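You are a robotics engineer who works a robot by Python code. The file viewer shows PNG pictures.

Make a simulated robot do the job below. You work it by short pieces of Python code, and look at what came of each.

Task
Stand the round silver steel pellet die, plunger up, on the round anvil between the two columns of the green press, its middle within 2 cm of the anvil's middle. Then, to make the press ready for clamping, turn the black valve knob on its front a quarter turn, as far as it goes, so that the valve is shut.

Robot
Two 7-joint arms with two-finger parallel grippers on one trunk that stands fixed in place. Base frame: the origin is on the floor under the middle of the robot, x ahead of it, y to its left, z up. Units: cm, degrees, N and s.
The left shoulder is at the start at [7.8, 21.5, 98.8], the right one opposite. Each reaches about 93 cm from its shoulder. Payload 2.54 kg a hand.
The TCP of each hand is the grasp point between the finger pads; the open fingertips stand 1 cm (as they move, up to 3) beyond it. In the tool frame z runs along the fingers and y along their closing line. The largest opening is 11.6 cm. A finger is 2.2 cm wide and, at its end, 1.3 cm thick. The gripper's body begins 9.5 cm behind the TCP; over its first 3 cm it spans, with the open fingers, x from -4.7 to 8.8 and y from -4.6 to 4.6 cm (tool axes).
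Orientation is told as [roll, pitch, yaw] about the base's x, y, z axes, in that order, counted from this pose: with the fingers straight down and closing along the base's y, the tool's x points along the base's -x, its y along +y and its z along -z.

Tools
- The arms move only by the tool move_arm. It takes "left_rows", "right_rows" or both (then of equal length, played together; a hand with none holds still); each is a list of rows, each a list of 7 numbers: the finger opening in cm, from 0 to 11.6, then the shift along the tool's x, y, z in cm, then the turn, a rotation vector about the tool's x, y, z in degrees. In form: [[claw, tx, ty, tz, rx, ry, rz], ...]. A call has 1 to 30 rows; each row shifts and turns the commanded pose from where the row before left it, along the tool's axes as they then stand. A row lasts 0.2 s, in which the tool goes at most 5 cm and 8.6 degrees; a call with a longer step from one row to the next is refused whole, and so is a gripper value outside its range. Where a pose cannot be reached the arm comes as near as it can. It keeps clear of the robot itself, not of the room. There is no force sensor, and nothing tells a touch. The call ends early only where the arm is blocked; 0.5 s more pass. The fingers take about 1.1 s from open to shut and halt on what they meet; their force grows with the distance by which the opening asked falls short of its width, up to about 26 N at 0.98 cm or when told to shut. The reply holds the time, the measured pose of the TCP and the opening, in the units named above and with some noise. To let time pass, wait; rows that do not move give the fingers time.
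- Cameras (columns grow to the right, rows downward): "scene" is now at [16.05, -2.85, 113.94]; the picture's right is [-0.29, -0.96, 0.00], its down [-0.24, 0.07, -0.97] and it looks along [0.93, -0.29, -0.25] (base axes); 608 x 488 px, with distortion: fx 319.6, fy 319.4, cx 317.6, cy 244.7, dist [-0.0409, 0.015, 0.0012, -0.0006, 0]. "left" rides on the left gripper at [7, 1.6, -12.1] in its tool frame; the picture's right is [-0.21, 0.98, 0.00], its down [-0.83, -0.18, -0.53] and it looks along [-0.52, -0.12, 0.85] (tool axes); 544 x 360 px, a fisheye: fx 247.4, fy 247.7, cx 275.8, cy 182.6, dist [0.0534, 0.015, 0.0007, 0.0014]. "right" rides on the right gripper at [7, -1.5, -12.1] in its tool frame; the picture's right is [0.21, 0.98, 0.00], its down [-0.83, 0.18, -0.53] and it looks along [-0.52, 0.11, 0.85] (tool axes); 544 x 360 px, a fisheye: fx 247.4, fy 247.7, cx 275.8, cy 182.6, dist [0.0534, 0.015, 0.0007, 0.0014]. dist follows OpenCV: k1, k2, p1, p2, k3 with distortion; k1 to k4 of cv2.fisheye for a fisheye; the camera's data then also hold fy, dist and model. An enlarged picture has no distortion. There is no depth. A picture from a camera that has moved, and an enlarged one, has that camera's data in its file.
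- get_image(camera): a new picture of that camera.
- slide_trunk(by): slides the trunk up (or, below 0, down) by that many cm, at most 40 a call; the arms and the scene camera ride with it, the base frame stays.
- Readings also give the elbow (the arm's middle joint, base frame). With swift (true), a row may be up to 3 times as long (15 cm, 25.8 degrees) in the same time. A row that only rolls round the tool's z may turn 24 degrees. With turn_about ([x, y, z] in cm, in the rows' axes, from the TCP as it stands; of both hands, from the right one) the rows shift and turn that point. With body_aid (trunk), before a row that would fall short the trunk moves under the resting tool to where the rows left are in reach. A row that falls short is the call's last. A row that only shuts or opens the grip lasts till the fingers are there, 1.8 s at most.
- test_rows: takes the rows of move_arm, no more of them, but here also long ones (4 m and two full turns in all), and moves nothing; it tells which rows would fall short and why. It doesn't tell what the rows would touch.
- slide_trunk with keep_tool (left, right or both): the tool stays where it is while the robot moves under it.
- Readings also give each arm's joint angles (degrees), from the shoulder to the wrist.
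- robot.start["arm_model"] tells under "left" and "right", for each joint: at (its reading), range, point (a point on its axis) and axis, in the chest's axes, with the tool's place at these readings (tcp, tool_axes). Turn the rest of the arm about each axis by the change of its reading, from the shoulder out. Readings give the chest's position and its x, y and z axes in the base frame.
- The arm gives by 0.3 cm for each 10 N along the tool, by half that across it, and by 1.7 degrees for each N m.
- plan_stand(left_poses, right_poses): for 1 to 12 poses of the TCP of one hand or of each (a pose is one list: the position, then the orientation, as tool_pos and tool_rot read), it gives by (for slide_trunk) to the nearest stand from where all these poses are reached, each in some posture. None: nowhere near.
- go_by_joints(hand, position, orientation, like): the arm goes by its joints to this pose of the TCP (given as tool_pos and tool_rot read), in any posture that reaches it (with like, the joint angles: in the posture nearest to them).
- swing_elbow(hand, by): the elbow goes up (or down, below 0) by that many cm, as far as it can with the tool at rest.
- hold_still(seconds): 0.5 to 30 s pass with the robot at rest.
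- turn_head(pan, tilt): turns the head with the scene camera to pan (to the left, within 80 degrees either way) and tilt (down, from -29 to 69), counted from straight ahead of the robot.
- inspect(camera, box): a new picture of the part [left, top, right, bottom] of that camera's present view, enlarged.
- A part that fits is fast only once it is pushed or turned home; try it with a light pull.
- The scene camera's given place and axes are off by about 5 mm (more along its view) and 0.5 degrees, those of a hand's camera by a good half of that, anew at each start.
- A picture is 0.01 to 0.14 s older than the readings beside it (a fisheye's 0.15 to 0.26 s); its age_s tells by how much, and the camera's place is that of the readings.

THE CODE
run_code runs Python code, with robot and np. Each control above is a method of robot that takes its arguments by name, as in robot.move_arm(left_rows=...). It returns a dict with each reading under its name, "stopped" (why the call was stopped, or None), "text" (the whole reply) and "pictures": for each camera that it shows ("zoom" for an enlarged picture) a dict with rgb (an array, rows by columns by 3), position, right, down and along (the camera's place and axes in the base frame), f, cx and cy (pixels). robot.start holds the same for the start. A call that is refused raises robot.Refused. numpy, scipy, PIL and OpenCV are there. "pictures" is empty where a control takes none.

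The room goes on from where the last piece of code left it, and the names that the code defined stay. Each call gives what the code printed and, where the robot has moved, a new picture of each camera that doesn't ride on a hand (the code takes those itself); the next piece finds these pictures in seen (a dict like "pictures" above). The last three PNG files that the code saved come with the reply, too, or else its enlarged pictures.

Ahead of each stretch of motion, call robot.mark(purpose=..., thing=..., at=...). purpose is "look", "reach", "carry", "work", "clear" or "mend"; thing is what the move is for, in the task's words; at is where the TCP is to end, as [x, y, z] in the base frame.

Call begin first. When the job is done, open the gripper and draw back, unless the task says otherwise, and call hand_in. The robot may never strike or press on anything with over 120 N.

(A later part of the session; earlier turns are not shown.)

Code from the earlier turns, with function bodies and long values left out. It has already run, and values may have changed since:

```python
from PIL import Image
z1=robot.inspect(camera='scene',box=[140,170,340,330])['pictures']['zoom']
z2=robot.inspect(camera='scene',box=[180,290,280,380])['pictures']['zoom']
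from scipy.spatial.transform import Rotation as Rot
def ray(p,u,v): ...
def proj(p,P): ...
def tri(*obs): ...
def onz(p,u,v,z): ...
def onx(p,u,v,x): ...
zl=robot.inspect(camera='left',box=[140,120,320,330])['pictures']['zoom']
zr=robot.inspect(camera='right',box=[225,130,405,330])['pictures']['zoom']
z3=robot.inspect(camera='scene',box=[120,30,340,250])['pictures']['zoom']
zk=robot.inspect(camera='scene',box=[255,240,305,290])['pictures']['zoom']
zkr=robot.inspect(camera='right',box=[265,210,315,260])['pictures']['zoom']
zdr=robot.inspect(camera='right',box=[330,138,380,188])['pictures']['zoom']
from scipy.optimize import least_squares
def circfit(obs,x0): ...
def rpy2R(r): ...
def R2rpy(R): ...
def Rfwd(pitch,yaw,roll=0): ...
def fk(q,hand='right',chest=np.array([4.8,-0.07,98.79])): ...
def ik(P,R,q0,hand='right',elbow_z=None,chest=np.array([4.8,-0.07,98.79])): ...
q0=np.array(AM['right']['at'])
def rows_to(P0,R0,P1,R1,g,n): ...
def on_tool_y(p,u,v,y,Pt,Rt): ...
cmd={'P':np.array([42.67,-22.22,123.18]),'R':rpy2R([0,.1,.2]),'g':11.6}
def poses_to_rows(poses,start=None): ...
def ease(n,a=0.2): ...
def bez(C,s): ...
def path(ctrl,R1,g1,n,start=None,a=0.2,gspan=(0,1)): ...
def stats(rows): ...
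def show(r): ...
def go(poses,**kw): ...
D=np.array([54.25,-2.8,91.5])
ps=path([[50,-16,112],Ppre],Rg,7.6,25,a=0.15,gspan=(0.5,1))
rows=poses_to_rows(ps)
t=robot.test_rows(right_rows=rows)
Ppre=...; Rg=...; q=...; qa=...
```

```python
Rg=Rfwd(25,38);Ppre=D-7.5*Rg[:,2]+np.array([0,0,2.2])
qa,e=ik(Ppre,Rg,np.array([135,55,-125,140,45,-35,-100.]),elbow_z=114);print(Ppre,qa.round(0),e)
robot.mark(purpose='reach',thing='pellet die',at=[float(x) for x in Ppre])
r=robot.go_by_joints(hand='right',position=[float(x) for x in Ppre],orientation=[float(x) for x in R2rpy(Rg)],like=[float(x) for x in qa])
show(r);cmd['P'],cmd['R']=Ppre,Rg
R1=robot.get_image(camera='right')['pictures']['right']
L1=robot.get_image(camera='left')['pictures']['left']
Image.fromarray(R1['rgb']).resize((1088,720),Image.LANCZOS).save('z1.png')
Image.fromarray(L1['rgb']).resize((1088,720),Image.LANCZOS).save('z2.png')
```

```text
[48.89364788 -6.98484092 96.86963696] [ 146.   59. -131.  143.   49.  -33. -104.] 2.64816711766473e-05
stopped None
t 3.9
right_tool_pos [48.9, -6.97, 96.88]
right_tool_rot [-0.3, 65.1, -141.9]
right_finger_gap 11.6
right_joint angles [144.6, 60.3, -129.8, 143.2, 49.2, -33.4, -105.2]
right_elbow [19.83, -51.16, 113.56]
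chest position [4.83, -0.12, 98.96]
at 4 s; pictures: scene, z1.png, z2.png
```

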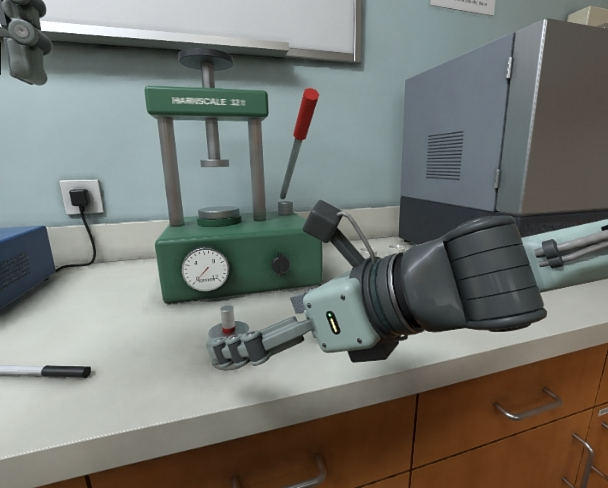

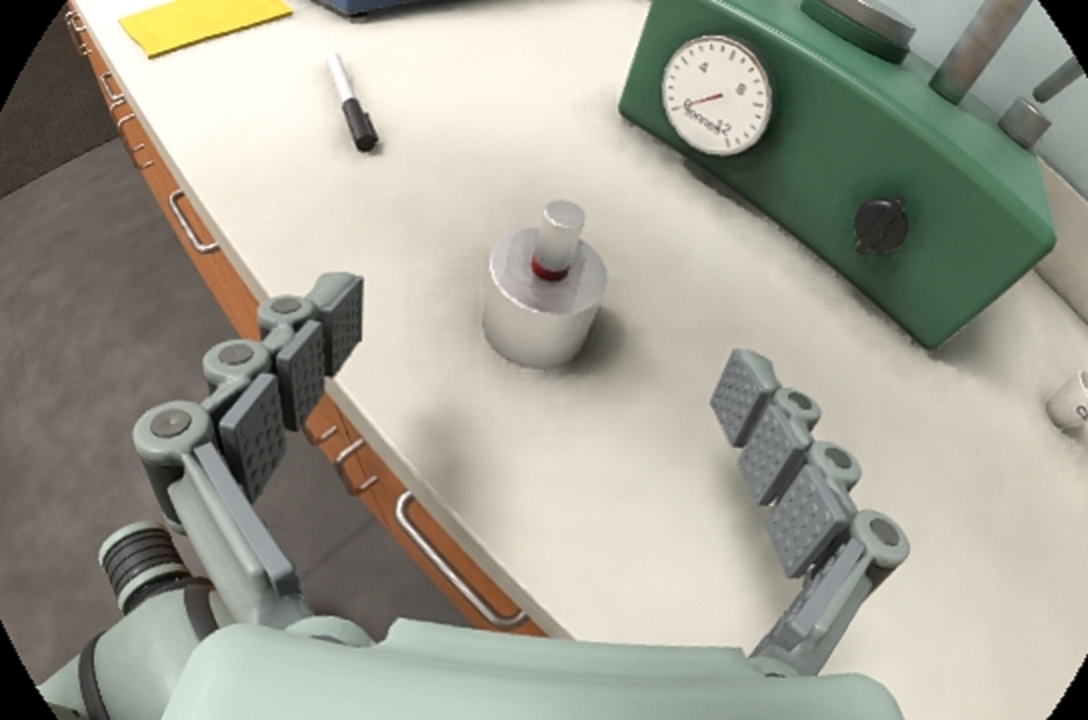

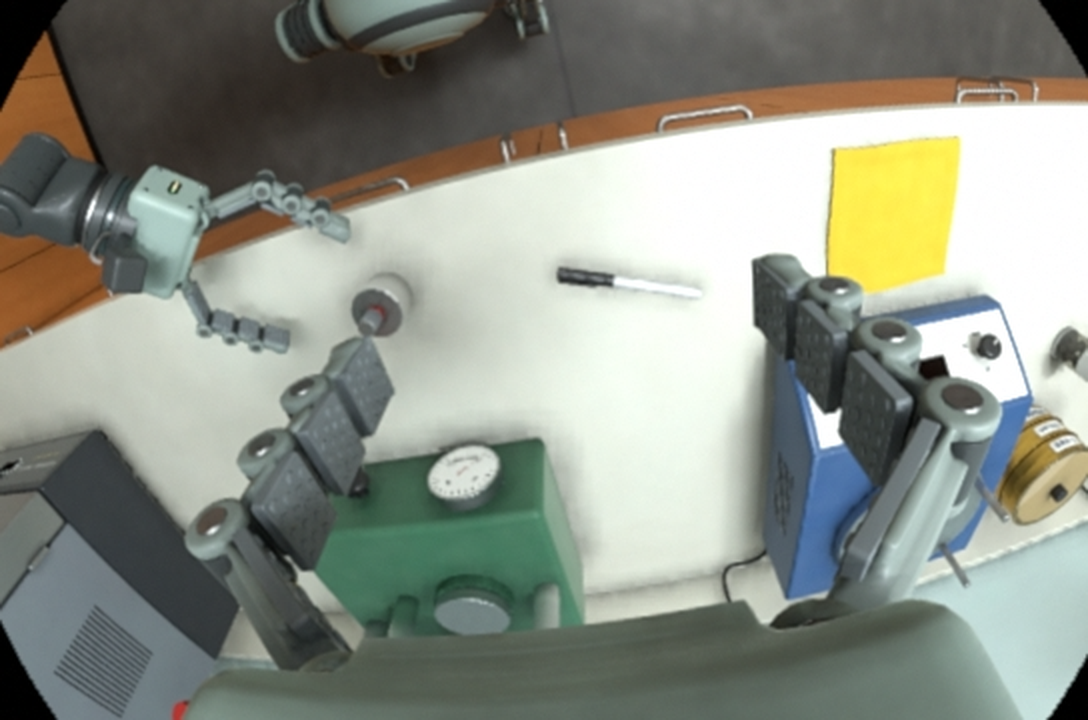

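```python
zd1=robot.inspect(camera='right',box=[225,92,325,192])['pictures']['zoom']
zk1=robot.inspect(camera='right',box=[410,82,470,142])['pictures']['zoom']
zp1=robot.inspect(camera='right',box=[300,0,544,185])['pictures']['zoom']
for i,p in enumerate((zd1,zk1,zp1)):
    Image.fromarray(p['rgb']).save(f'z{i+1}.png');print({k:v for k,v in p.items() if k!='rgb'}, p['rgb'].shape)
```

```text
{'position': array([ 41.58, -10.62, 108.19]), 'right': array([ 0.6751, -0.7116,  0.1949]), 'down': array([-0.5406, -0.6568, -0.5256]), 'along': array([ 0.502 ,  0.2495, -0.8281]), 'f': 1280.0, 'cx': 276.2, 'cy': 493.3, 'age_s': 0.159} (544, 544, 3)
{'position': array([ 41.58, -10.62, 108.19]), 'right': array([ 0.6751, -0.7116,  0.1949]), 'down': array([-0.5406, -0.6568, -0.5256]), 'along': array([ 0.502 ,  0.2495, -0.8281]), 'f': 1344.8, 'cx': -801.1, 'cy': 740.8, 'age_s': 0.159} (544, 544, 3)
{'position': array([ 41.58, -10.62, 108.19]), 'right': array([ 0.6751, -0.7116,  0.1949]), 'down': array([-0.5406, -0.6568, -0.5256]), 'along': array([ 0.502 ,  0.2495, -0.8281]), 'f': 252.0, 'cx': 3.4, 'cy': 540.2, 'age_s': 0.159} (544, 544, 3)
at 4 s; pictures: z1.png, z2.png, z3.png
```

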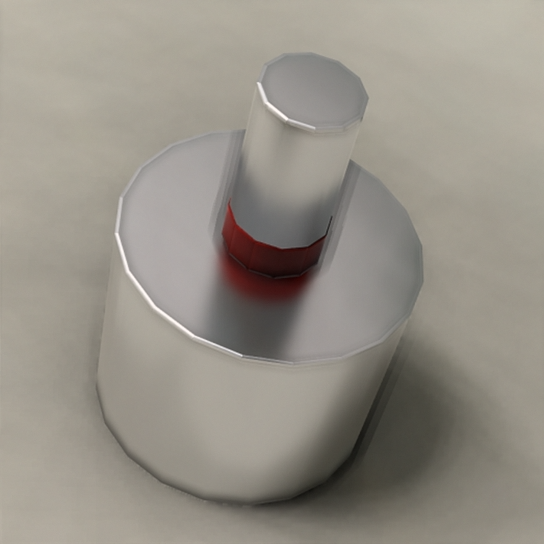

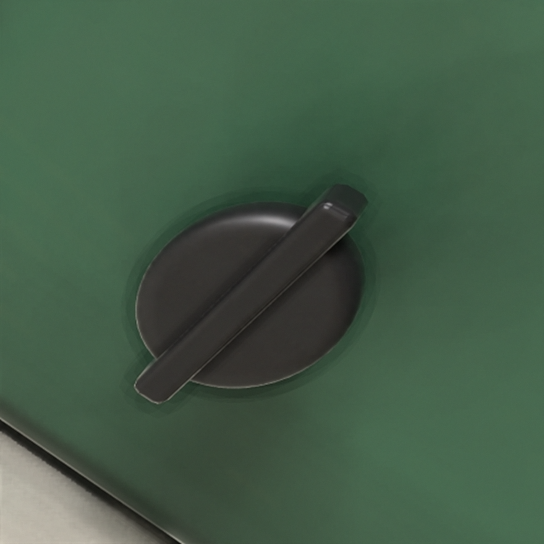

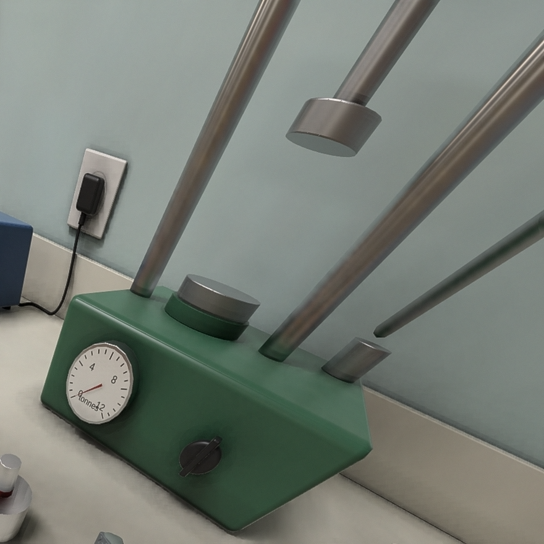

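```python
print('pl top',tri((zd1,313,90),(zdr,332,378),(zl,188,110),(z2,289,93)),tri((zd1,313,90),(zdr,332,378),(zl,188,110)))
topd1=[(120,198),(117,234),(131,273),(157,309),(196,338),(243,357),(294,364),(343,358),(384,339),(410,313),(424,279),(420,242),(405,208),(378,178),(216,132),(175,143),(143,166)]
print(circfit([(zd1,topd1),(zdr,[(308,217),(360,228),(401,288),(393,330),(284,404),(230,398),(186,347),(192,290),(240,240)])],[54,-3,93.5,2.7]))
bot=[(97,384),(104,418),(125,452),(160,480),(203,499),(250,505),(296,497),(333,480)]
for z in (88.7,89,89.3):
    P=np.array([onz(zd1,u,v,z) for u,v in bot]);print(z,np.hypot(P[:,0]-54.25,P[:,1]+2.8).round(2))
print('anvil',tri((z1,241,119),(zl,305,449),(zr,254,443),(zp1,223,290)))
print('ram bottom',tri((zp1,321,145),(z3,274,304.5)))
print('gauge',tri((z1,209,296),(zl,296,273),(zr,316,278),(zp1,102,385)))
print('ridge top front',tri((zk,311,137),(zkr,261,294),(zk1,335,209)))
print('ridge top back',tri((zk,302,122),(zkr,252,320),(zk1,352,191)))
print('ridge bottom front',tri((zk,320,355),(zkr,253,179),(zk1,147,396)))
print('base top fl',tri((z1,51,215),(zl,385,320),(zr,398,349),(zp1,75,297)))
print('base top fr',tri((z1,550,178),(zr,91,299),(zp1,369,448)))
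print('base bot fr',tri((z1,553,346),(zr,95,215),(zp1,234,531)))
print('base bot fl',tri((z1,79,405),(zl,388,234),(zp1,41,399)))
```

```text
pl top (array([54.08, -2.81, 96.5 ]), [0.13, 0.2, 0.13, 0.1]) (array([54.1 , -2.82, 96.43]), [0.1, 0.21, 0.12])
(array([54.74, -2.36, 92.52,  2.61]), array([ 0.05,  0.04,  0.01,  0.04,  0.05,  0.05,  0.04,  0.04,  0.03,
        0.03,  0.05,  0.02,  0.04,  0.03, -0.01,  0.01, -0.  , -0.08,
       -0.06, -0.03, -0.02, -0.05, -0.01, -0.07, -0.07, -0.13]))
88.7 [2.6  2.52 2.45 2.35 2.31 2.3  2.32 2.45]
89 [2.62 2.61 2.57 2.53 2.51 2.48 2.47 2.52]
89.3 [2.65 2.7  2.72 2.71 2.69 2.66 2.61 2.61]
anvil (array([ 87.16,  -2.7 , 104.45]), [0.16, 0.11, 0.05, 0.09])
ram bottom (array([ 88.85,  -2.39, 113.38]), [0.01, 0.01])
gauge (array([72.24, -0.11, 96.32]), [0.06, 0.08, 0.13, 0.08])
ridge top front (array([ 71.72, -12.84,  97.66]), [0.13, 0.05, 0.16])
ridge top back (array([ 72.63, -12.86,  97.7 ]), [0.13, 0.05, 0.15])
ridge bottom front (array([ 71.68, -12.9 ,  93.35]), [0.1, 0.09, 0.14])
base top fl (array([ 74.94,   7.98, 101.03]), [0.16, 0.15, 0.12, 0.14])
base top fr (array([ 73.78, -21.12, 101.58]), [0.21, 0.1, 0.19])
base bot fr (array([ 74.69, -21.68,  89.82]), [0.17, 0.08, 0.09])
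base bot fl (array([74.88,  8.  , 89.58]), [0.22, 0.19, 0.19])
at 4 s; pictures: none, as the robot has not moved
```

```python
D=np.array([54.2,-2.82,91.55])
Pg=D-1.5*Rg[:,2]
ps=path([Pg-2.5*Rg[:,2]+[0,0,0.3],Pg],Rg,7.0,8,a=0.3,gspan=(0,0.9))
print(stats(poses_to_rows(ps)))
robot.mark(purpose='reach',thing='pellet die',at=[float(x) for x in Pg])
r=go(ps)
R2=robot.get_image(camera='right')['pictures']['right']
za=robot.inspect(camera='right',box=[180,90,380,290])['pictures']['zoom']
zb=robot.inspect(camera='scene',box=[190,290,330,390])['pictures']['zoom']
zc=robot.inspect(camera='left',box=[130,110,230,200])['pictures']['zoom']
for i,p in enumerate((za,zb,zc)): Image.fromarray(p['rgb']).save(f'z{i+1}.png')
```

```text
(8, np.float64(1.29), np.float64(0.0))
stopped None
t 5.9
right_tool_pos [52.99, -3.6, 92.19]
right_tool_rot [-0.1, 64.9, -142.0]
right_finger_gap 6.97
right_joint angles [127.1, 52.0, -122.9, 136.8, 33.1, -36.4, -94.9]
right_elbow [26.68, -48.08, 111.8]
chest position [4.85, 0.01, 98.77]
cmd [53.13 -3.66 92.18] err [-0.14  0.06  0.01] [-0.03  0.1   0.09]
at 6 s; pictures: scene, z1.png, z2.png, z3.png
```

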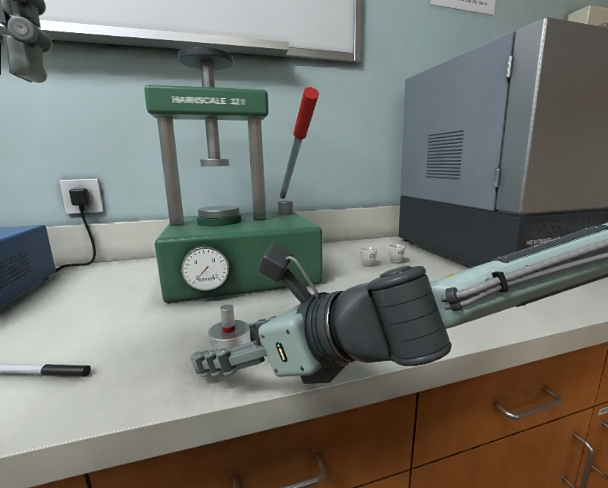

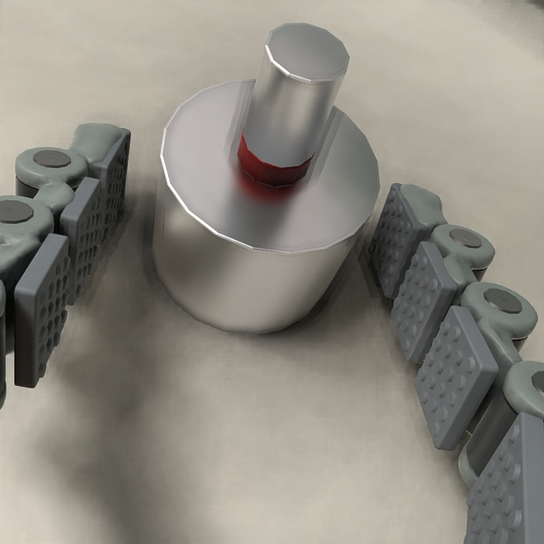

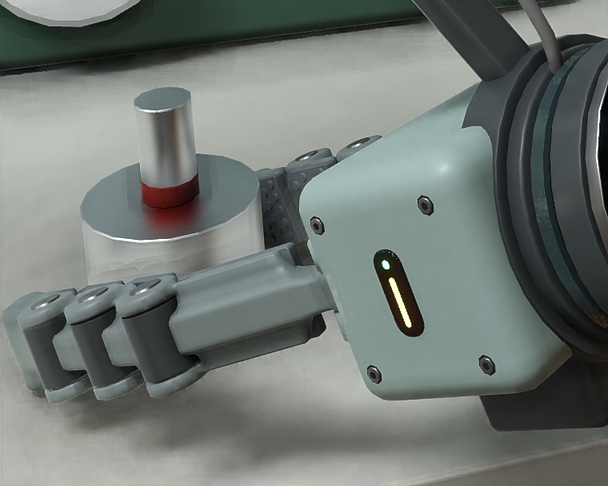

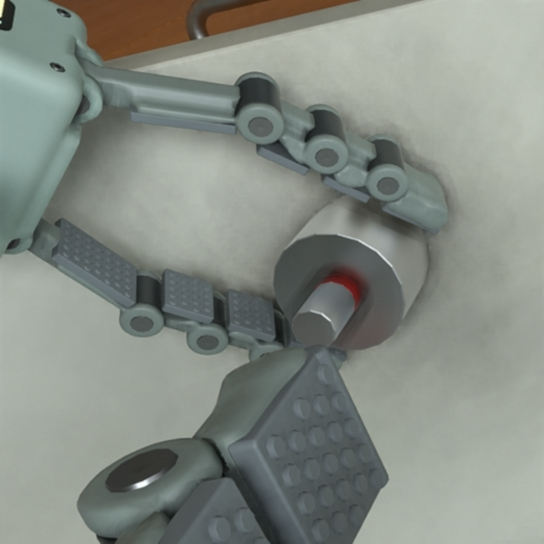

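```python
Pt=np.array(r['right_tool_pos']);Rt=rpy2R(r['right_tool_rot'])
print('+y pad',[on_tool_y(za,u,v,3.5,Pt,Rt) for u,v in [(391,184),(368,252),(385,298),(415,229)]])
print('-y pad',[on_tool_y(za,u,v,-3.5,Pt,Rt) for u,v in [(130,130),(122,205),(108,160)]])
X=tri((za,307,51),(zd1,313,90),(zdr,332,378),(zl,188,110),(z2,289,93));print(X)
print('plunger top by this view',onz(za,307,51,96.5))
print('die in tool',Rt.T@(D-Pt))
print(circfit([(za,[(161,157),(172,188),(203,226),(254,249),(312,251),(357,231),(379,195),(375,155),(353,123),(232,81),(187,103),(166,128)])],[54,-3,93.4,2.55]))
P=np.array([onz(za,u,v,93.35) for u,v in [(161,157),(172,188),(203,226),(254,249),(312,251),(357,231),(379,195),(375,155),(353,123),(232,81),(187,103),(166,128)]])
s=least_squares(lambda x:np.hypot(P[:,0]-x[0],P[:,1]-x[1])-x[2],[54,-3,2.5]);print(s.x, Rt.T@(np.array([s.x[0],s.x[1],91.55])-Pt))
```

```text
+y pad [array([0.83, 3.5 , 2.4 ]), array([-1.23,  3.5 ,  2.22]), array([-1.05,  3.5 , -0.17]), array([ 1.01,  3.5 , -0.25])]
-y pad [array([ 0.56, -3.5 ,  3.1 ]), array([-1.77, -3.5 ,  3.17]), array([ 1.  , -3.5 ,  0.17])]
(array([54.08, -2.82, 96.48]), [0.07, 0.12, 0.2, 0.12, 0.12])
plunger top by this view [53.96 -2.89 96.5 ]
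die in tool [0.02861448 0.13304163 1.56957992]
(array([ 45.82,  -7.42, 103.69,   0.  ]), array([ 0., -0.,  0., -0., -0., -0.,  0.,  0., -0.,  0., -0.,  0.]))
[54.06302757 -2.89184492  2.52289227] [-0.03593505  0.10508709  1.43183   ]
at 6 s; pictures: none, as the robot has not moved
```

```python
robot.mark(purpose='reach',thing='pellet die',at=[float(x) for x in Pg])
r=go([(0,cmd['P'],cmd['R'])])
za2=robot.inspect(camera='right',box=[180,90,380,290])['pictures']['zoom']
zb=robot.inspect(camera='scene',box=[190,290,330,390])['pictures']['zoom']
zc=robot.inspect(camera='left',box=[130,110,230,200])['pictures']['zoom']
for i,p in enumerate((za2,zb,zc)): Image.fromarray(p['rgb']).save(f'z{i+1}.png')
```

```text
stopped None
t 7.1
right_tool_pos [53.06, -3.61, 92.25]
right_tool_rot [0.0, 65.0, -141.9]
right_finger_gap 4.92
right_joint angles [127.1, 52.0, -122.9, 136.9, 32.9, -36.4, -94.9]
right_elbow [26.42, -48.43, 111.7]
chest position [4.84, 0.01, 98.77]
cmd [53.13 -3.66 92.18] err [-0.07  0.05  0.07] [-0.   0.   0.1]
at 7 s; pictures: scene, z1.png, z2.png, z3.png
```

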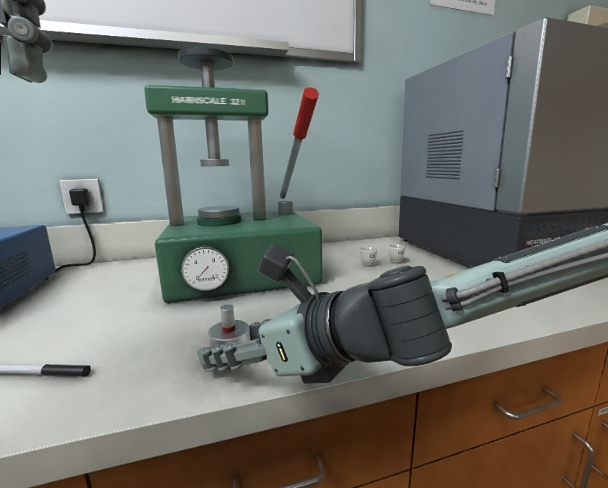

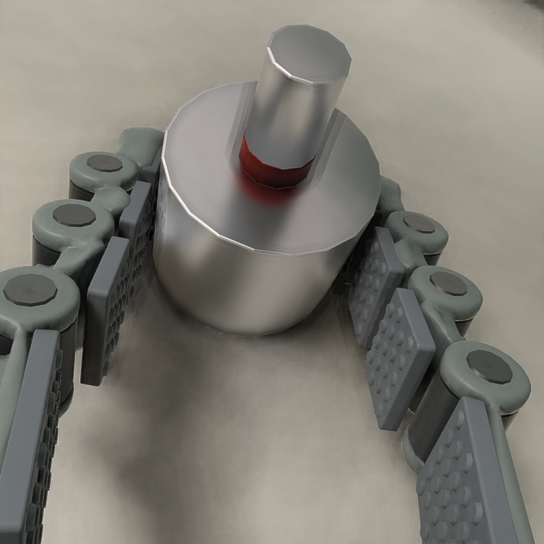

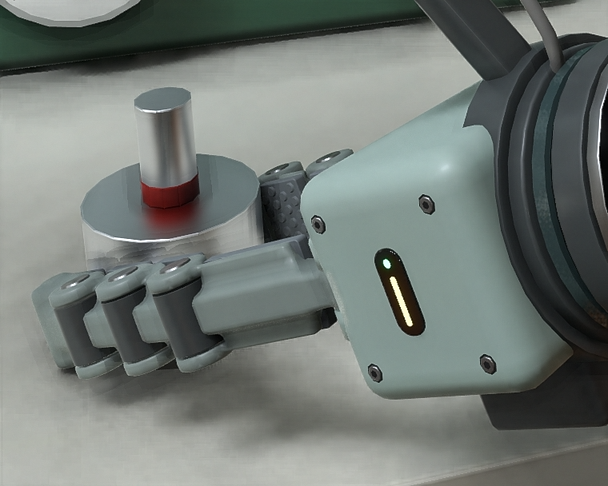

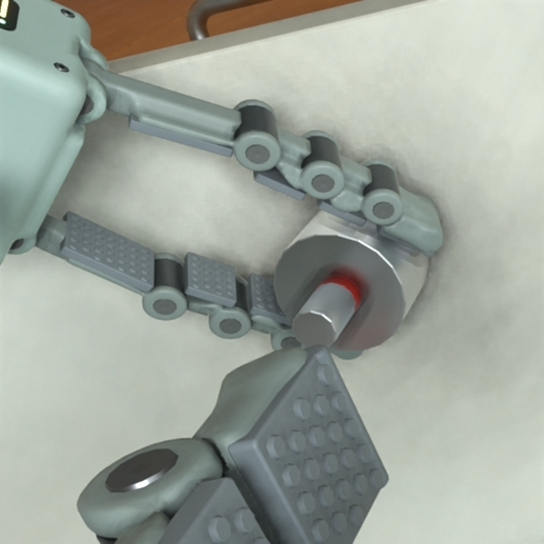

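```python
Pgr=np.array([53.04,-3.61,92.22])
die_bot_tool=Rg.T@(np.array([54.09,-2.85,89.05])-Pgr)
print(die_bot_tool)
Rp=Rfwd(25,12)
A=np.array([87.15,-2.7,104.45])
u=np.array([np.cos(np.radians(12)),np.sin(np.radians(12)),0])
Pplace=A-Rp@die_bot_tool
Pfront=Pplace-8.5*u+[0,0,0.85]
ps=path([cmd['P']+[0.3,0,13],Pfront-14*u+[0,0,0.6],Pfront],Rp,0,17,a=0.3)
print(Pplace,Pfront,stats(poses_to_rows(ps)))
for g,P,R in ps: print((P+R@die_bot_tool).round(1),end=' ')
ext=path([Pplace+[0,0,.8]],Rp,0,5,start={'P':Pfront,'R':Rp,'g':0})
t=robot.test_rows(right_rows=poses_to_rows(ps+ext));print(t['text'])
if 'every row' in t['text']:
    robot.mark(purpose='carry',thing='pellet die',at=[float(x) for x in Pfront])
    r=go(ps)
    za3=robot.inspect(camera='right',box=[180,90,380,290])['pictures']['zoom']
    zb3=robot.inspect(camera='scene',box=[160,140,280,240])['pictures']['zoom']
    R3=robot.get_image(camera='right')['pictures']['right']
    for i,p in enumerate((za3,zb3)): Image.fromarray(p['rgb']).save(f'z{i+1}.png')
    Image.fromarray(R3['rgb']).resize((1088,720),Image.LANCZOS).save('z3.png')
```

```text
[-2.32557233  0.04755638  2.51365307]
[ 85.87310418  -2.92279377 107.62      ] [ 77.55884957  -4.69004314 108.47      ] (17, np.float64(2.75), np.float64(1.95))
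[54.2 -2.9 89.7] [54.3 -3.  91. ] [54.6 -3.1 92.6] [55.2 -3.2 94.7] [56.1 -3.5 96.8] [57.3 -3.9 98.7] [ 58.8  -4.2 100.3] [ 60.6  -4.6 101.7] [ 62.5  -4.9 102.8] [ 64.7  -5.2 103.7] [ 67.1  -5.3 104.4] [ 69.7  -5.4 104.9] [ 72.4  -5.3 105.2] [ 74.8  -5.1 105.3] [ 76.7  -4.8 105.4] [ 78.1  -4.6 105.3] [ 78.8  -4.5 105.3] every row is in reach
stopped None
t 11.5
right_tool_pos [77.6, -4.79, 108.52]
right_tool_rot [-0.5, 65.0, -168.4]
right_finger_gap 4.92
right_joint angles [133.4, 22.2, -122.9, 83.4, 74.4, -38.5, -113.5]
right_elbow [32.61, -33.18, 120.68]
chest position [4.9, -0.0, 98.78]
cmd [ 77.56  -4.69 108.47] err [ 0.04 -0.1   0.05] [0.21 0.04 0.05]
at 12 s; pictures: scene, z1.png, z2.png, z3.png
```

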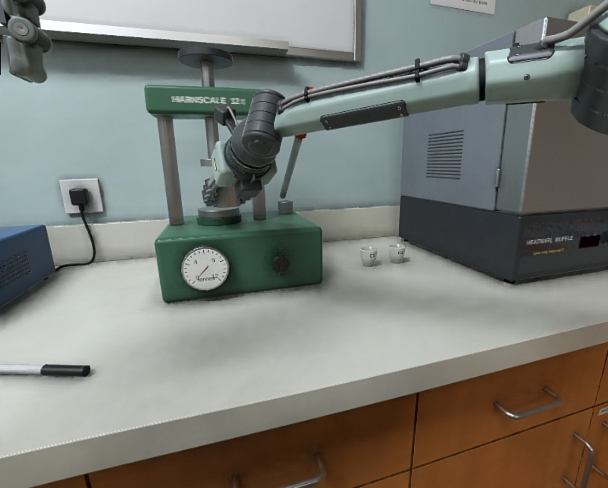

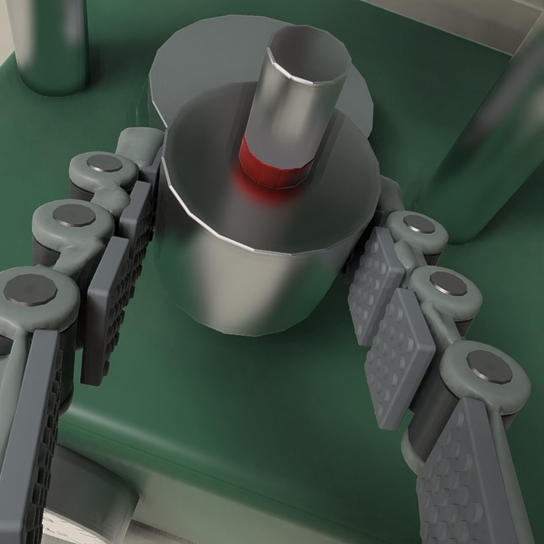

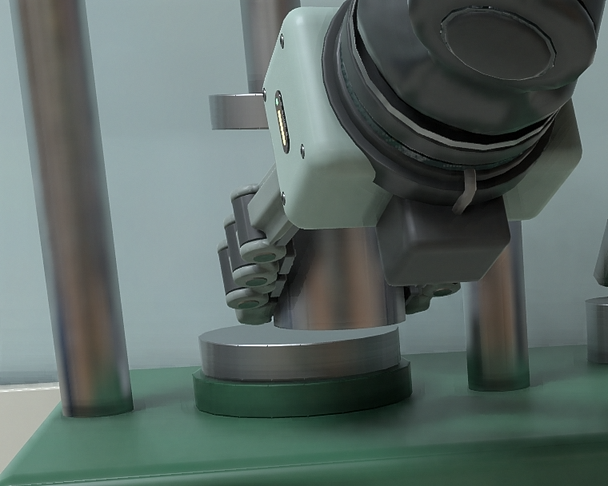

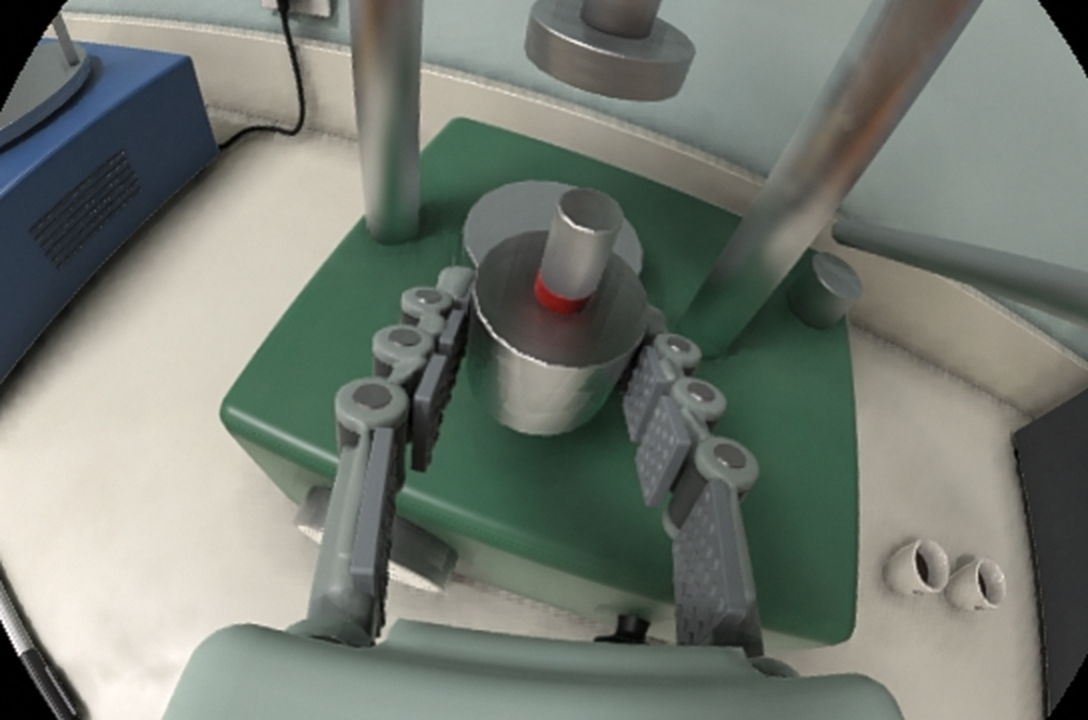

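```python
print('die bottom front',onx(zb3,338,330,76.3),'anvil front top',onx(zb3,300,343.5,82.85),'ram front bottom',onx(zb3,250,129,84.5))
print('die bottom sides',onx(zb3,273,325,78.8),onx(zb3,405,320,78.8))
print('plunger top',onz(za3,307,53,112.75))
an=[(149,88),(152,65),(165,40),(192,22),(228,14),(265,16),(352,62),(368,85),(374,112),(372,135)]
for z in (104.2,104.45,104.7):
    P=np.array([onz(za3,u,v,z) for u,v in an]);s=least_squares(lambda x:np.hypot(P[:,0]-x[0],P[:,1]-x[1])-x[2],[87,-3,4]);print(z,s.x.round(2),np.abs(s.fun).max().round(2))
rm=[(527/2,55/2),(545/2,74/2),(580/2,91/2),(620/2,99/2),(655/2,100/2),(683/2,89/2)]
for z in (113.,113.3,113.6):
    P=np.array([onz(R3,u,v,z) for u,v in rm]);print(z,np.hypot(P[:,0]-87.15,P[:,1]+2.6).round(2))
zk3=robot.inspect(camera='right',box=[280,285,345,335])['pictures']['zoom']
zr3=robot.inspect(camera='right',box=[245,0,365,120])['pictures']['zoom']
zl3=robot.inspect(camera='left',box=[170,230,300,330])['pictures']['zoom']
for i,p in enumerate((zk3,zr3,zl3)): Image.fromarray(p['rgb']).save(f'z{i+1}.png')
```

```text
die bottom front [ 76.3   -4.01 105.99] anvil front top [ 82.85  -2.57 104.63] ram front bottom [ 84.5   -1.25 113.32]
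die bottom sides [ 78.8   -1.64 105.95] [ 78.8   -6.66 105.96]
plunger top [ 78.71  -4.45 112.75]
104.2 [86.88 -2.9   4.3 ] 0.05
104.45 [86.6  -2.94  4.23] 0.04
104.7 [86.33 -2.97  4.16] 0.05
113.0 [2.77 3.06 3.25 3.18 3.13 3.19]
113.3 [3.13 3.62 3.89 3.78 3.61 3.29]
113.6 [3.6  4.2  4.51 4.4  4.13 3.57]
at 12 s; pictures: z1.png, z2.png, z3.png
```

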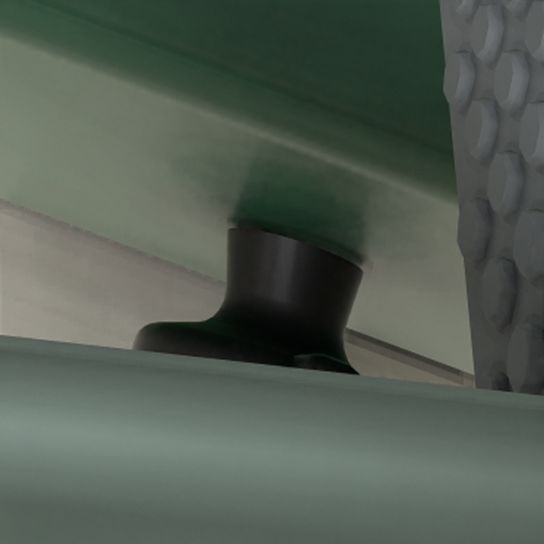

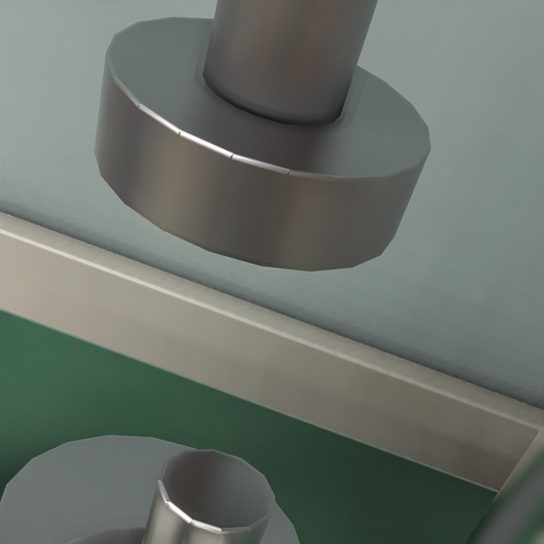

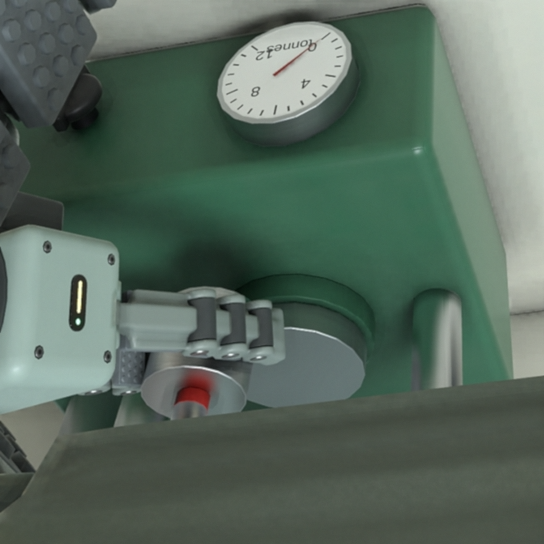

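```python
rb=[(95,152),(101,176),(128,205),(165,233),(212,254),(262,267),(312,271),(352,268),(381,255)]
rt=[(107,57),(115,80),(139,104),(180,133),(232,157),(290,172),(345,179),(393,176),(420,165),(430,150),(427,127),(410,101),(387,80),(165,19),(135,22),(113,37)]
an2=[(8,484),(34,458),(70,441),(112,435),(152,437)]
def rr(p,pts,c,z,rad):
    out=[]
    for u,v in pts:
        o,d=ray(p,u,v);P=o+d*(z-o[2])/d[2];out.append(np.hypot(P[0]-c[0],P[1]-c[1])-rad)
    return out
for cx in (86.6,86.9,87.2,87.5):
    def res(x):
        c=(cx,x[0]);return rr(za3,an,c,x[1],x[2])+rr(zr3,an2,c,x[1],x[2])+rr(zr3,rb,c,x[3],x[5])+rr(zr3,rt,c,x[4],x[5])
    s=least_squares(res,[-2.8,104.3,4.3,113,114.4,2.8]);print(cx,'cy,z_anv,r_anv,z_rb,z_rt,r_ram',s.x.round(2),np.abs(s.fun).max().round(2))
print('scene widths', onx(zb3,199,337,87.1),onx(zb3,399,330,87.1), onx(zb3,209,97,87.1),onx(zb3,213,129,87.1))
# die height from the near view, given radius
dtop=[(161,157),(172,188),(203,226),(254,251),(312,252),(357,232),(380,196),(376,157),(354,124),(232,82),(187,104),(166,129)]
dbot=[(163,275),(185,311),(222,333),(268,336),(308,320)]
ptop=[(266,50),(274,65),(292,79),(317,84),(340,78),(351,63),(346,44),(327,29),(302,24),(280,29),(269,39)]
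for rad in (2.5,2.55,2.6):
    def res(x):
        c=x[:2];return rr(za3,dtop,c,x[2],rad)+rr(za3,dbot,c,x[3],rad)+rr(za3,ptop,c,x[4],x[5])
    s=least_squares(res,[78.8,-4.5,109.6,105.3,112.7,.8]);print(rad,s.x.round(2),np.abs(s.fun).max().round(2))
print('left cam die top centre',tri((zl3,195,389),(za3,272,163)))
```

```text
86.6 cy,z_anv,r_anv,z_rb,z_rt,r_ram [ -2.92 104.44   4.23 113.1  114.5    2.82] 0.09
86.9 cy,z_anv,r_anv,z_rb,z_rt,r_ram [ -2.89 104.17   4.3  112.98 114.41   2.87] 0.1
87.2 cy,z_anv,r_anv,z_rb,z_rt,r_ram [ -2.85 103.9    4.37 112.87 114.31   2.92] 0.1
87.5 cy,z_anv,r_anv,z_rb,z_rt,r_ram [ -2.81 103.63   4.45 112.75 114.22   2.97] 0.1
scene widths [ 87.1    1.63 104.5 ] [ 87.1   -6.87 104.47] [ 87.1    0.34 114.61] [ 87.1   0.3 113.3]
2.5 [ 78.75  -4.5  109.7  105.63 112.74   0.81] 0.12
2.55 [ 78.93  -4.49 109.49 105.34 112.6    0.83] 0.12
2.6 [ 79.12  -4.48 109.29 105.06 112.46   0.84] 0.12
left cam die top centre (array([ 78.6 ,  -4.38, 109.94]), [0.17, 0.17])
at 12 s; pictures: none, as the robot has not moved
```

```python
P0=cmd['P'].copy();sh=np.array([8.2,1.68,0])
fr=[(0.04,-.15),(0.13,-.36),(0.27,-.5),(0.44,-.52),(0.61,-.52),(0.77,-.52),(0.89,-.52),(0.965,-.56),(1,-.72),(1,-.95),(1,-1.17),(1,-1.33),(1,-1.4)]
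ps=[(0,P0+sh*a+[0,0,b],Rp) for a,b in fr]
robot.mark(purpose='carry',thing='pellet die',at=[float(x) for x in ps[-1][1]])
r=go(ps)
za4=robot.inspect(camera='right',box=[180,90,380,290])['pictures']['zoom']
zb4=robot.inspect(camera='scene',box=[180,150,260,230])['pictures']['zoom']
zl4=robot.inspect(camera='left',box=[170,230,300,330])['pictures']['zoom']
for i,p in enumerate((za4,zb4,zl4)): Image.fromarray(p['rgb']).save(f'z{i+1}.png')
```

```text
stopped None
t 14.3
right_tool_pos [85.81, -3.07, 107.34]
right_tool_rot [0.0, 65.1, -167.9]
right_finger_gap 4.92
right_joint angles [122.8, 13.0, -120.2, 60.9, 82.6, -35.0, -128.3]
right_elbow [37.08, -27.85, 116.85]
chest position [4.9, 0.01, 98.8]
cmd [ 85.76  -3.01 107.07] err [ 0.05 -0.06  0.27] [ 0.02 -0.1   0.1 ]
at 14 s; pictures: scene, z1.png, z2.png, z3.png
```

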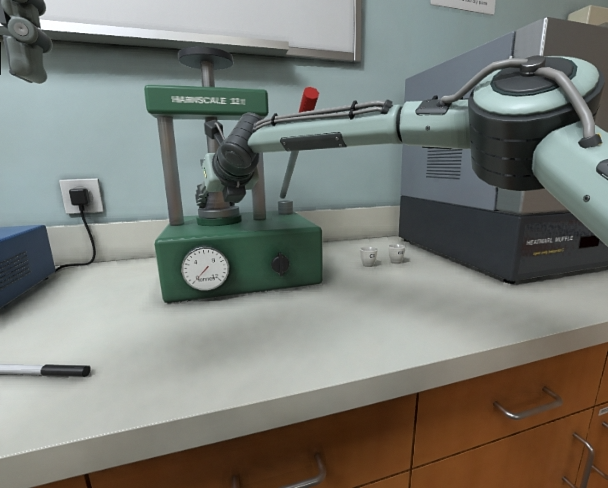

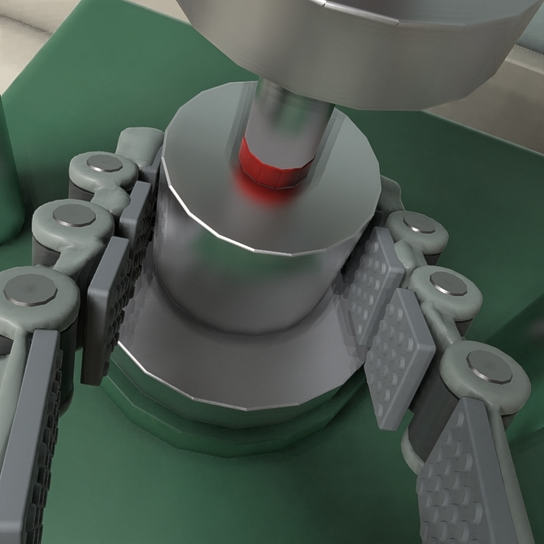

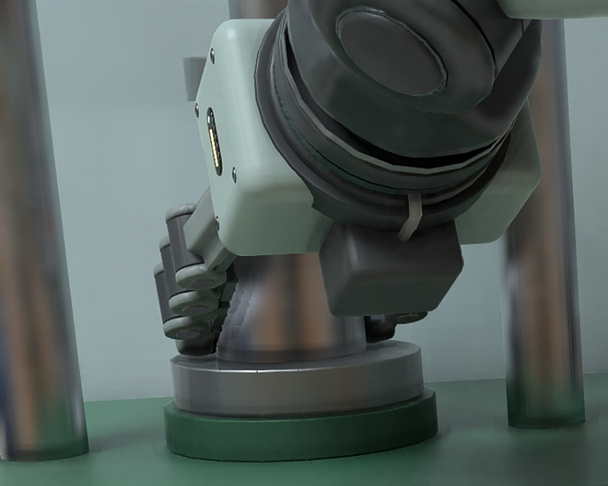

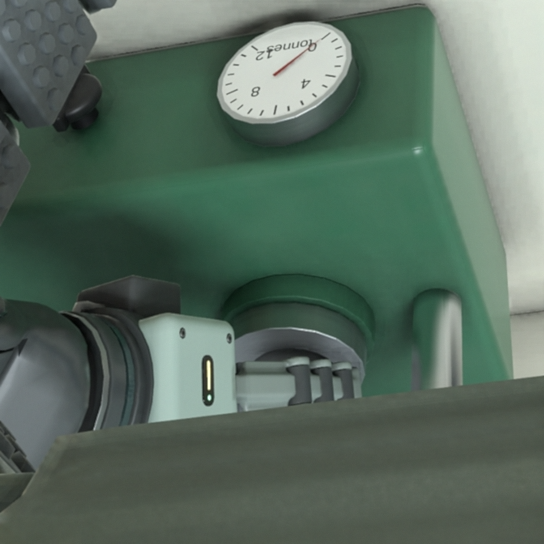

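```python
an4=[(118,341),(141,372),(190,399),(247,409),(303,403),(345,383)]
db4=[(163,277),(185,311),(222,331),(268,334),(308,319)]
for pts,rad in ((an4,4.27),(db4,2.52)):
    s=least_squares(lambda c:rr(za4,pts,c,104.35,rad),[87,-2.8]);print(rad,s.x.round(2),np.abs(s.fun).max().round(2))
print('knob profile',[onz(zk3,u,v,95.55) for u,v in [(230,227),(363,268),(222,305),(150,324),(134,347)]])
print('face edge',[onz(za3,u,v,101.5) for u,v in [(70,420),(230,478),(400,535)]])
K=np.array([72.5,-12.87,95.55]);kyaw=-1.0
kax=np.array([np.cos(np.radians(kyaw)),np.sin(np.radians(kyaw)),0])
Rk=Rfwd(7,kyaw)
Pk=K-2.1*Rk[:,2]
Pkpre=Pk-4.5*Rk[:,2]
st={'P':cmd['P']+[0,0,0.25],'R':Rp,'g':6.8}
ps_open=[(6.8,cmd['P'],Rp)]
n=20;ss=ease(n,0.25);rv=Rot.from_matrix(Rp.T@Rk).as_rotvec()
ctrl=[st['P'],st['P']-16*u+[0,0,1.5],np.array([62.5,-11,106.]),Pkpre-2.5*Rk[:,2]+[0,0,2],Pkpre]
ps=[]
for s_ in ss:
    a=np.clip((s_-0.15)/0.8,0,1);a=a*a*(3-2*a)
    ps.append((6.8-0.8*np.clip((s_-.4)/.3,0,1),bez(ctrl,s_),Rp@Rot.from_rotvec(rv*a).as_matrix()))
print(stats(poses_to_rows(ps)))
for g,P,R in ps: print(P.round(1),(P+2.9*R[:,2]-1.1*R[:,0]).round(1))
def turn(P,R,C,ax,angs,g):
    out=[]
    for a in angs:
        Q=Rot.from_rotvec(ax*np.radians(a)).as_matrix();out.append((g,C+Q@(P-C),Q@R))
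    return out
t=robot.test_rows(right_rows=poses_to_rows(ps+[(6,Pk,Rk)]+turn(Pk,Rk,K,kax,[15,30,45,60,75,95],6)));print(t['text'])
```

```text
4.27 [86.64 -2.91] 0.06
2.52 [86.84 -2.86] 0.03
knob profile [array([ 73.43, -12.16,  95.55]), array([ 73.53, -13.9 ,  95.55]), array([ 72.58, -12.25,  95.55]), array([ 72.11, -11.43,  95.55]), array([ 71.82, -11.3 ,  95.55])]
face edge [array([ 73.85,  -1.4 , 101.5 ]), array([ 73.92,  -6.39, 101.5 ]), array([ 74.11, -11.66, 101.5 ])]
(20, np.float64(2.99), np.float64(2.52))
[ 84.8  -3.2 107.4] [ 86.9  -2.8 105.2]
[ 83.2  -3.6 107.5] [ 85.3  -3.1 105.3]
[ 80.9  -4.2 107.6] [ 83.   -3.7 105.4]
[ 78.2  -4.9 107.7] [ 80.3  -4.4 105.4]
[ 75.4  -5.8 107.5] [ 77.5  -5.3 105.3]
[ 72.9  -6.7 107.2] [ 75.   -6.2 105. ]
[ 70.8  -7.5 106.7] [ 73.   -7.1 104.5]
[ 68.9  -8.4 106. ] [ 71.2  -8.  104. ]
[ 67.5  -9.2 105.3] [ 69.8  -8.8 103.2]
[ 66.3  -9.9 104.3] [ 68.7  -9.6 102.4]
[ 65.5 -10.5 103.4] [ 67.9 -10.3 101.5]
[ 64.9 -11.1 102.3] [ 67.4 -10.9 100.5]
[ 64.5 -11.6 101.2] [ 67.2 -11.5  99.5]
[ 64.4 -12.  100.1] [ 67.1 -11.9  98.5]
[ 64.6 -12.3  99. ] [ 67.3 -12.3  97.5]
[ 64.8 -12.5  98. ] [ 67.6 -12.6  96.6]
[ 65.2 -12.7  97.3] [ 68.  -12.7  95.8]
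[ 65.5 -12.7  96.8] [ 68.3 -12.8  95.4]
[ 65.8 -12.8  96.5] [ 68.5 -12.8  95.1]
[ 66.  -12.8  96.4] [ 68.7 -12.8  94.9]
every row is in reach
at 14 s; pictures: scene
```

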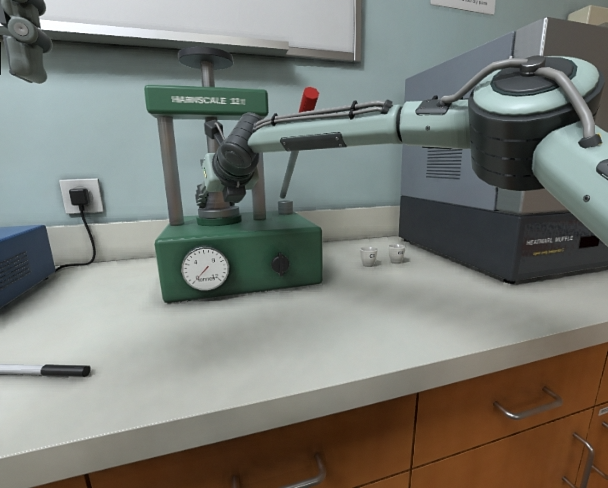

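```python
robot.mark(purpose='clear',thing='pellet die',at=[float(x) for x in ps[5][1]])
r=go([(6.8,cmd['P'],Rp)])
if r['right_finger_gap']>6.3:
    robot.mark(purpose='reach',thing='valve knob',at=[float(x) for x in Pkpre])
    r=go(ps)
    zk5=robot.inspect(camera='right',box=[190,60,370,240])['pictures']['zoom']
    zb5=robot.inspect(camera='scene',box=[180,150,260,230])['pictures']['zoom']
    zl5=robot.inspect(camera='left',box=[120,170,260,320])['pictures']['zoom']
    for i,p in enumerate((zk5,zb5,zl5)): Image.fromarray(p['rgb']).save(f'z{i+1}.png')
```

```text
stopped None
t 16.1
right_tool_pos [85.79, -3.11, 107.07]
right_tool_rot [0.0, 65.1, -167.9]
right_finger_gap 6.85
right_joint angles [122.6, 12.9, -120.2, 60.8, 82.4, -34.9, -128.2]
right_elbow [37.5, -27.52, 116.39]
chest position [4.84, 0.01, 98.8]
cmd [ 85.76  -3.01 107.07] err [ 0.03 -0.1   0.  ] [ 0.02 -0.1   0.1 ]
stopped None
t 20.3
right_tool_pos [65.97, -12.76, 96.38]
right_tool_rot [-0.1, 82.9, 178.8]
right_finger_gap 6.04
right_joint angles [121.2, 38.5, -124.2, 123.8, 14.9, -74.4, -67.2]
right_elbow [32.82, -42.04, 112.81]
chest position [4.85, 0.01, 98.78]
cmd [ 65.95 -12.76  96.35] err [ 0.02 -0.    0.03] [ 0.01  0.1  -0.1 ]
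at 20 s; pictures: scene, z1.png, z2.png, z3.png
```

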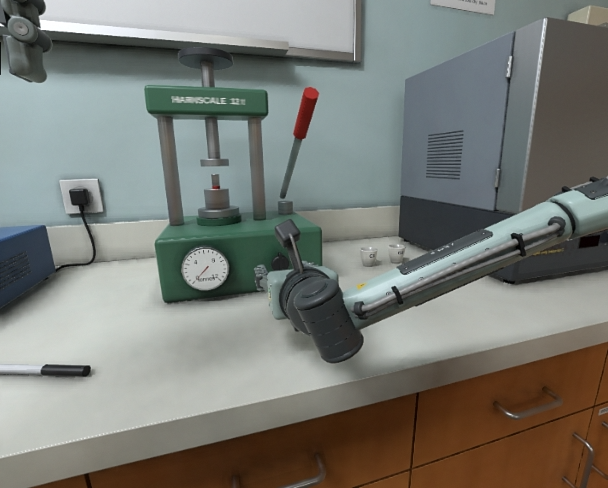

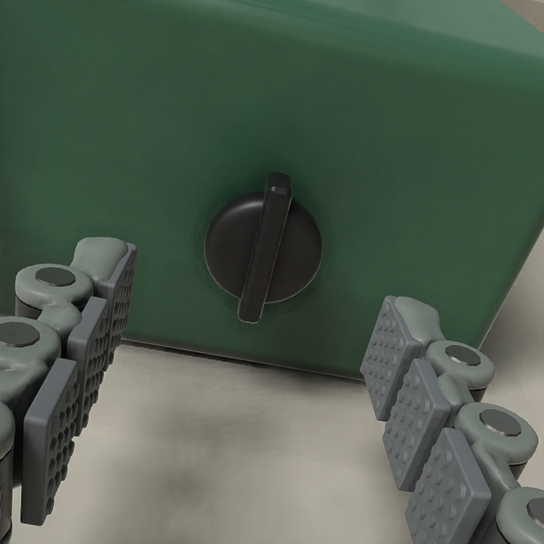

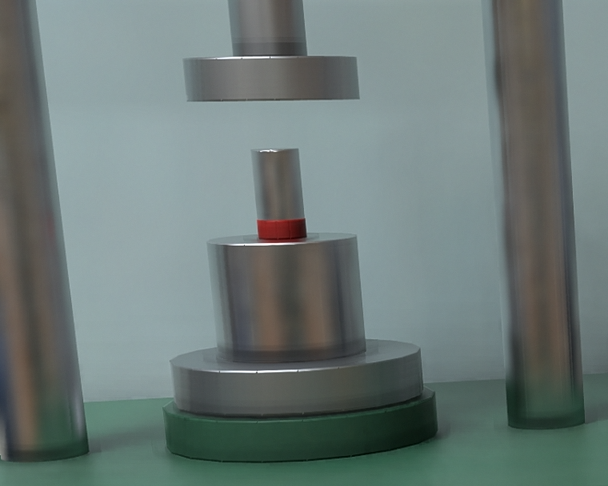

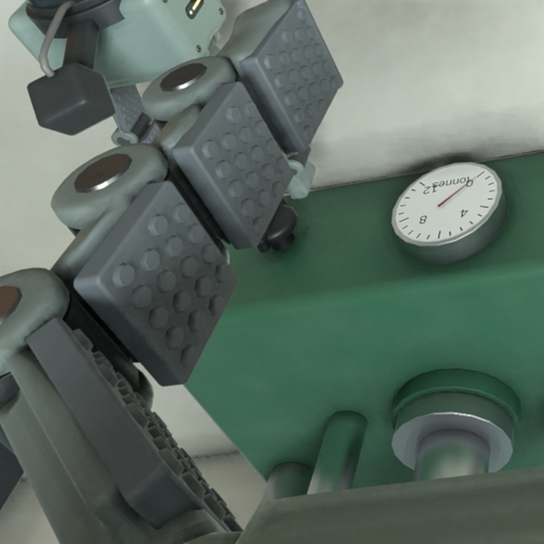

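```python
Pt=np.array(r['right_tool_pos']);Rt=rpy2R(r['right_tool_rot'])
print('ridge top front',tri((zk5,280,188),(zk1,335,209),(zkr,261,294),(zk,311,137)))
print('ridge top back',tri((zk5,280,173),(zk1,352,191),(zkr,252,320),(zk,302,122)))
print('ridge bottom front',tri((zk5,248,322),(zk1,147,396),(zkr,253,179),(zk,320,355)))
for x in (71.3,71.5,71.7): print(x,onx(zk5,280,189,x),onx(zk5,248,322,x),'disc',onx(zk5,205,243,x+.6),onx(zk5,322,252,x+.6))
print('pads',[on_tool_y(zk5,u_,v,3.02,Pt,Rt) for u_,v in [(387,296),(361,369),(378,420),(407,343)]],[on_tool_y(zk5,u_,v,-3.02,Pt,Rt) for u_,v in [(137,245),(126,328),(112,287)]])
q=np.array(r['right_joint angles']);print('wrist',fk(q)[2][5].round(1))
Sc=r['pictures']['scene'] if 'scene' in r['pictures'] else seen['scene']
print('drum bottom',onx(Sc,338,362,41),onx(Sc,338,362,42.6))
print('face bottom edge',[onz(zk5,u_,v,89.3) for u_,v in [(125,339),(355,376)]])
for a in (0,30,60,90):
    g,P,R=turn(Pk,Rk,K,kax,[a],0)[0]
    q,e=ik(P,R,q,elbow_z=112.8);print(a,q.round(0),fk(q)[2][5].round(1))
```

```text
ridge top front (array([ 71.74, -12.84,  97.6 ]), [0.12, 0.11, 0.08, 0.17])
ridge top back (array([ 72.66, -12.86,  97.64]), [0.12, 0.1, 0.08, 0.17])
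ridge bottom front (array([ 71.62, -12.89,  93.32]), [0.16, 0.08, 0.14, 0.14])
71.3 [ 71.3  -12.79  97.64] [ 71.3  -12.83  93.35] disc [ 71.9  -11.16  95.35] [ 71.9  -14.48  95.79]
71.5 [ 71.5  -12.81  97.55] [ 71.5  -12.86  93.21] disc [ 72.1  -11.16  95.24] [ 72.1  -14.53  95.69]
71.7 [ 71.7  -12.84  97.47] [ 71.7  -12.88  93.07] disc [ 72.3  -11.16  95.13] [ 72.3  -14.57  95.58]
pads [array([0.39, 3.02, 3.24]), array([-1.84,  3.02,  3.24]), array([-1.63,  3.02,  0.62]), array([0.47, 3.02, 0.68])] [array([ 1.6 , -3.02,  0.35]), array([-0.27, -3.02,  0.3 ]), array([ 2.04, -3.02, -2.54])]
wrist [ 42.6 -12.3  99.3]
drum bottom [ 41.   -12.58  95.44] [ 42.6  -13.21  94.26]
face bottom edge [array([74.66, -8.97, 89.3 ]), array([ 74.88, -17.84,  89.3 ])]
0 [ 121.   35. -127.  115.   14.  -68.  -65.] [ 47.1 -12.4  98.7]
30 [ 121.   37. -129.  116.   10.  -64.  -33.] [ 47.1 -14.   98.2]
60 [ 122.   38. -132.  116.    4.  -62.    1.] [ 47.  -15.1  97.1]
90 [ 122.   37. -135.  116.   -3.  -64.   35.] [ 47.  -15.5  95.5]
at 20 s; pictures: none, as the robot has not moved
```

```python
def on_tool_x(p,u,v,x,Pt,Rt):
    o,d=ray(p,u,v);o=Rt.T@(o-Pt);d=Rt.T@d
    return (o+d*(x-o[0])/d[0]).round(2)
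print('+y',on_tool_x(zk5,387,296,1.0,Pt,Rt),on_tool_x(zk5,361,369,-1.1,Pt,Rt),on_tool_x(zk5,407,343,1.0,Pt,Rt),on_tool_x(zk5,378,420,-1.1,Pt,Rt))
print('-y',on_tool_x(zk5,137,245,1.0,Pt,Rt),on_tool_x(zk5,126,328,-1.1,Pt,Rt),on_tool_x(zk5,112,287,1.0,Pt,Rt))
print('knob in tool',Rt.T@(np.array([72.4,-12.86,95.42])-Pt))
```

```text
+y [1.   2.57 1.78] [-1.1   2.62  1.93] [ 1.    2.63 -0.38] [-1.1   2.72 -0.17]
-y [ 1.   -3.17  1.77] [-1.1  -3.17  1.75] [ 1.   -3.3  -0.47]
knob in tool [-0.15779662 -0.02333695  6.5000812 ]
at 20 s; pictures: none, as the robot has not moved
```

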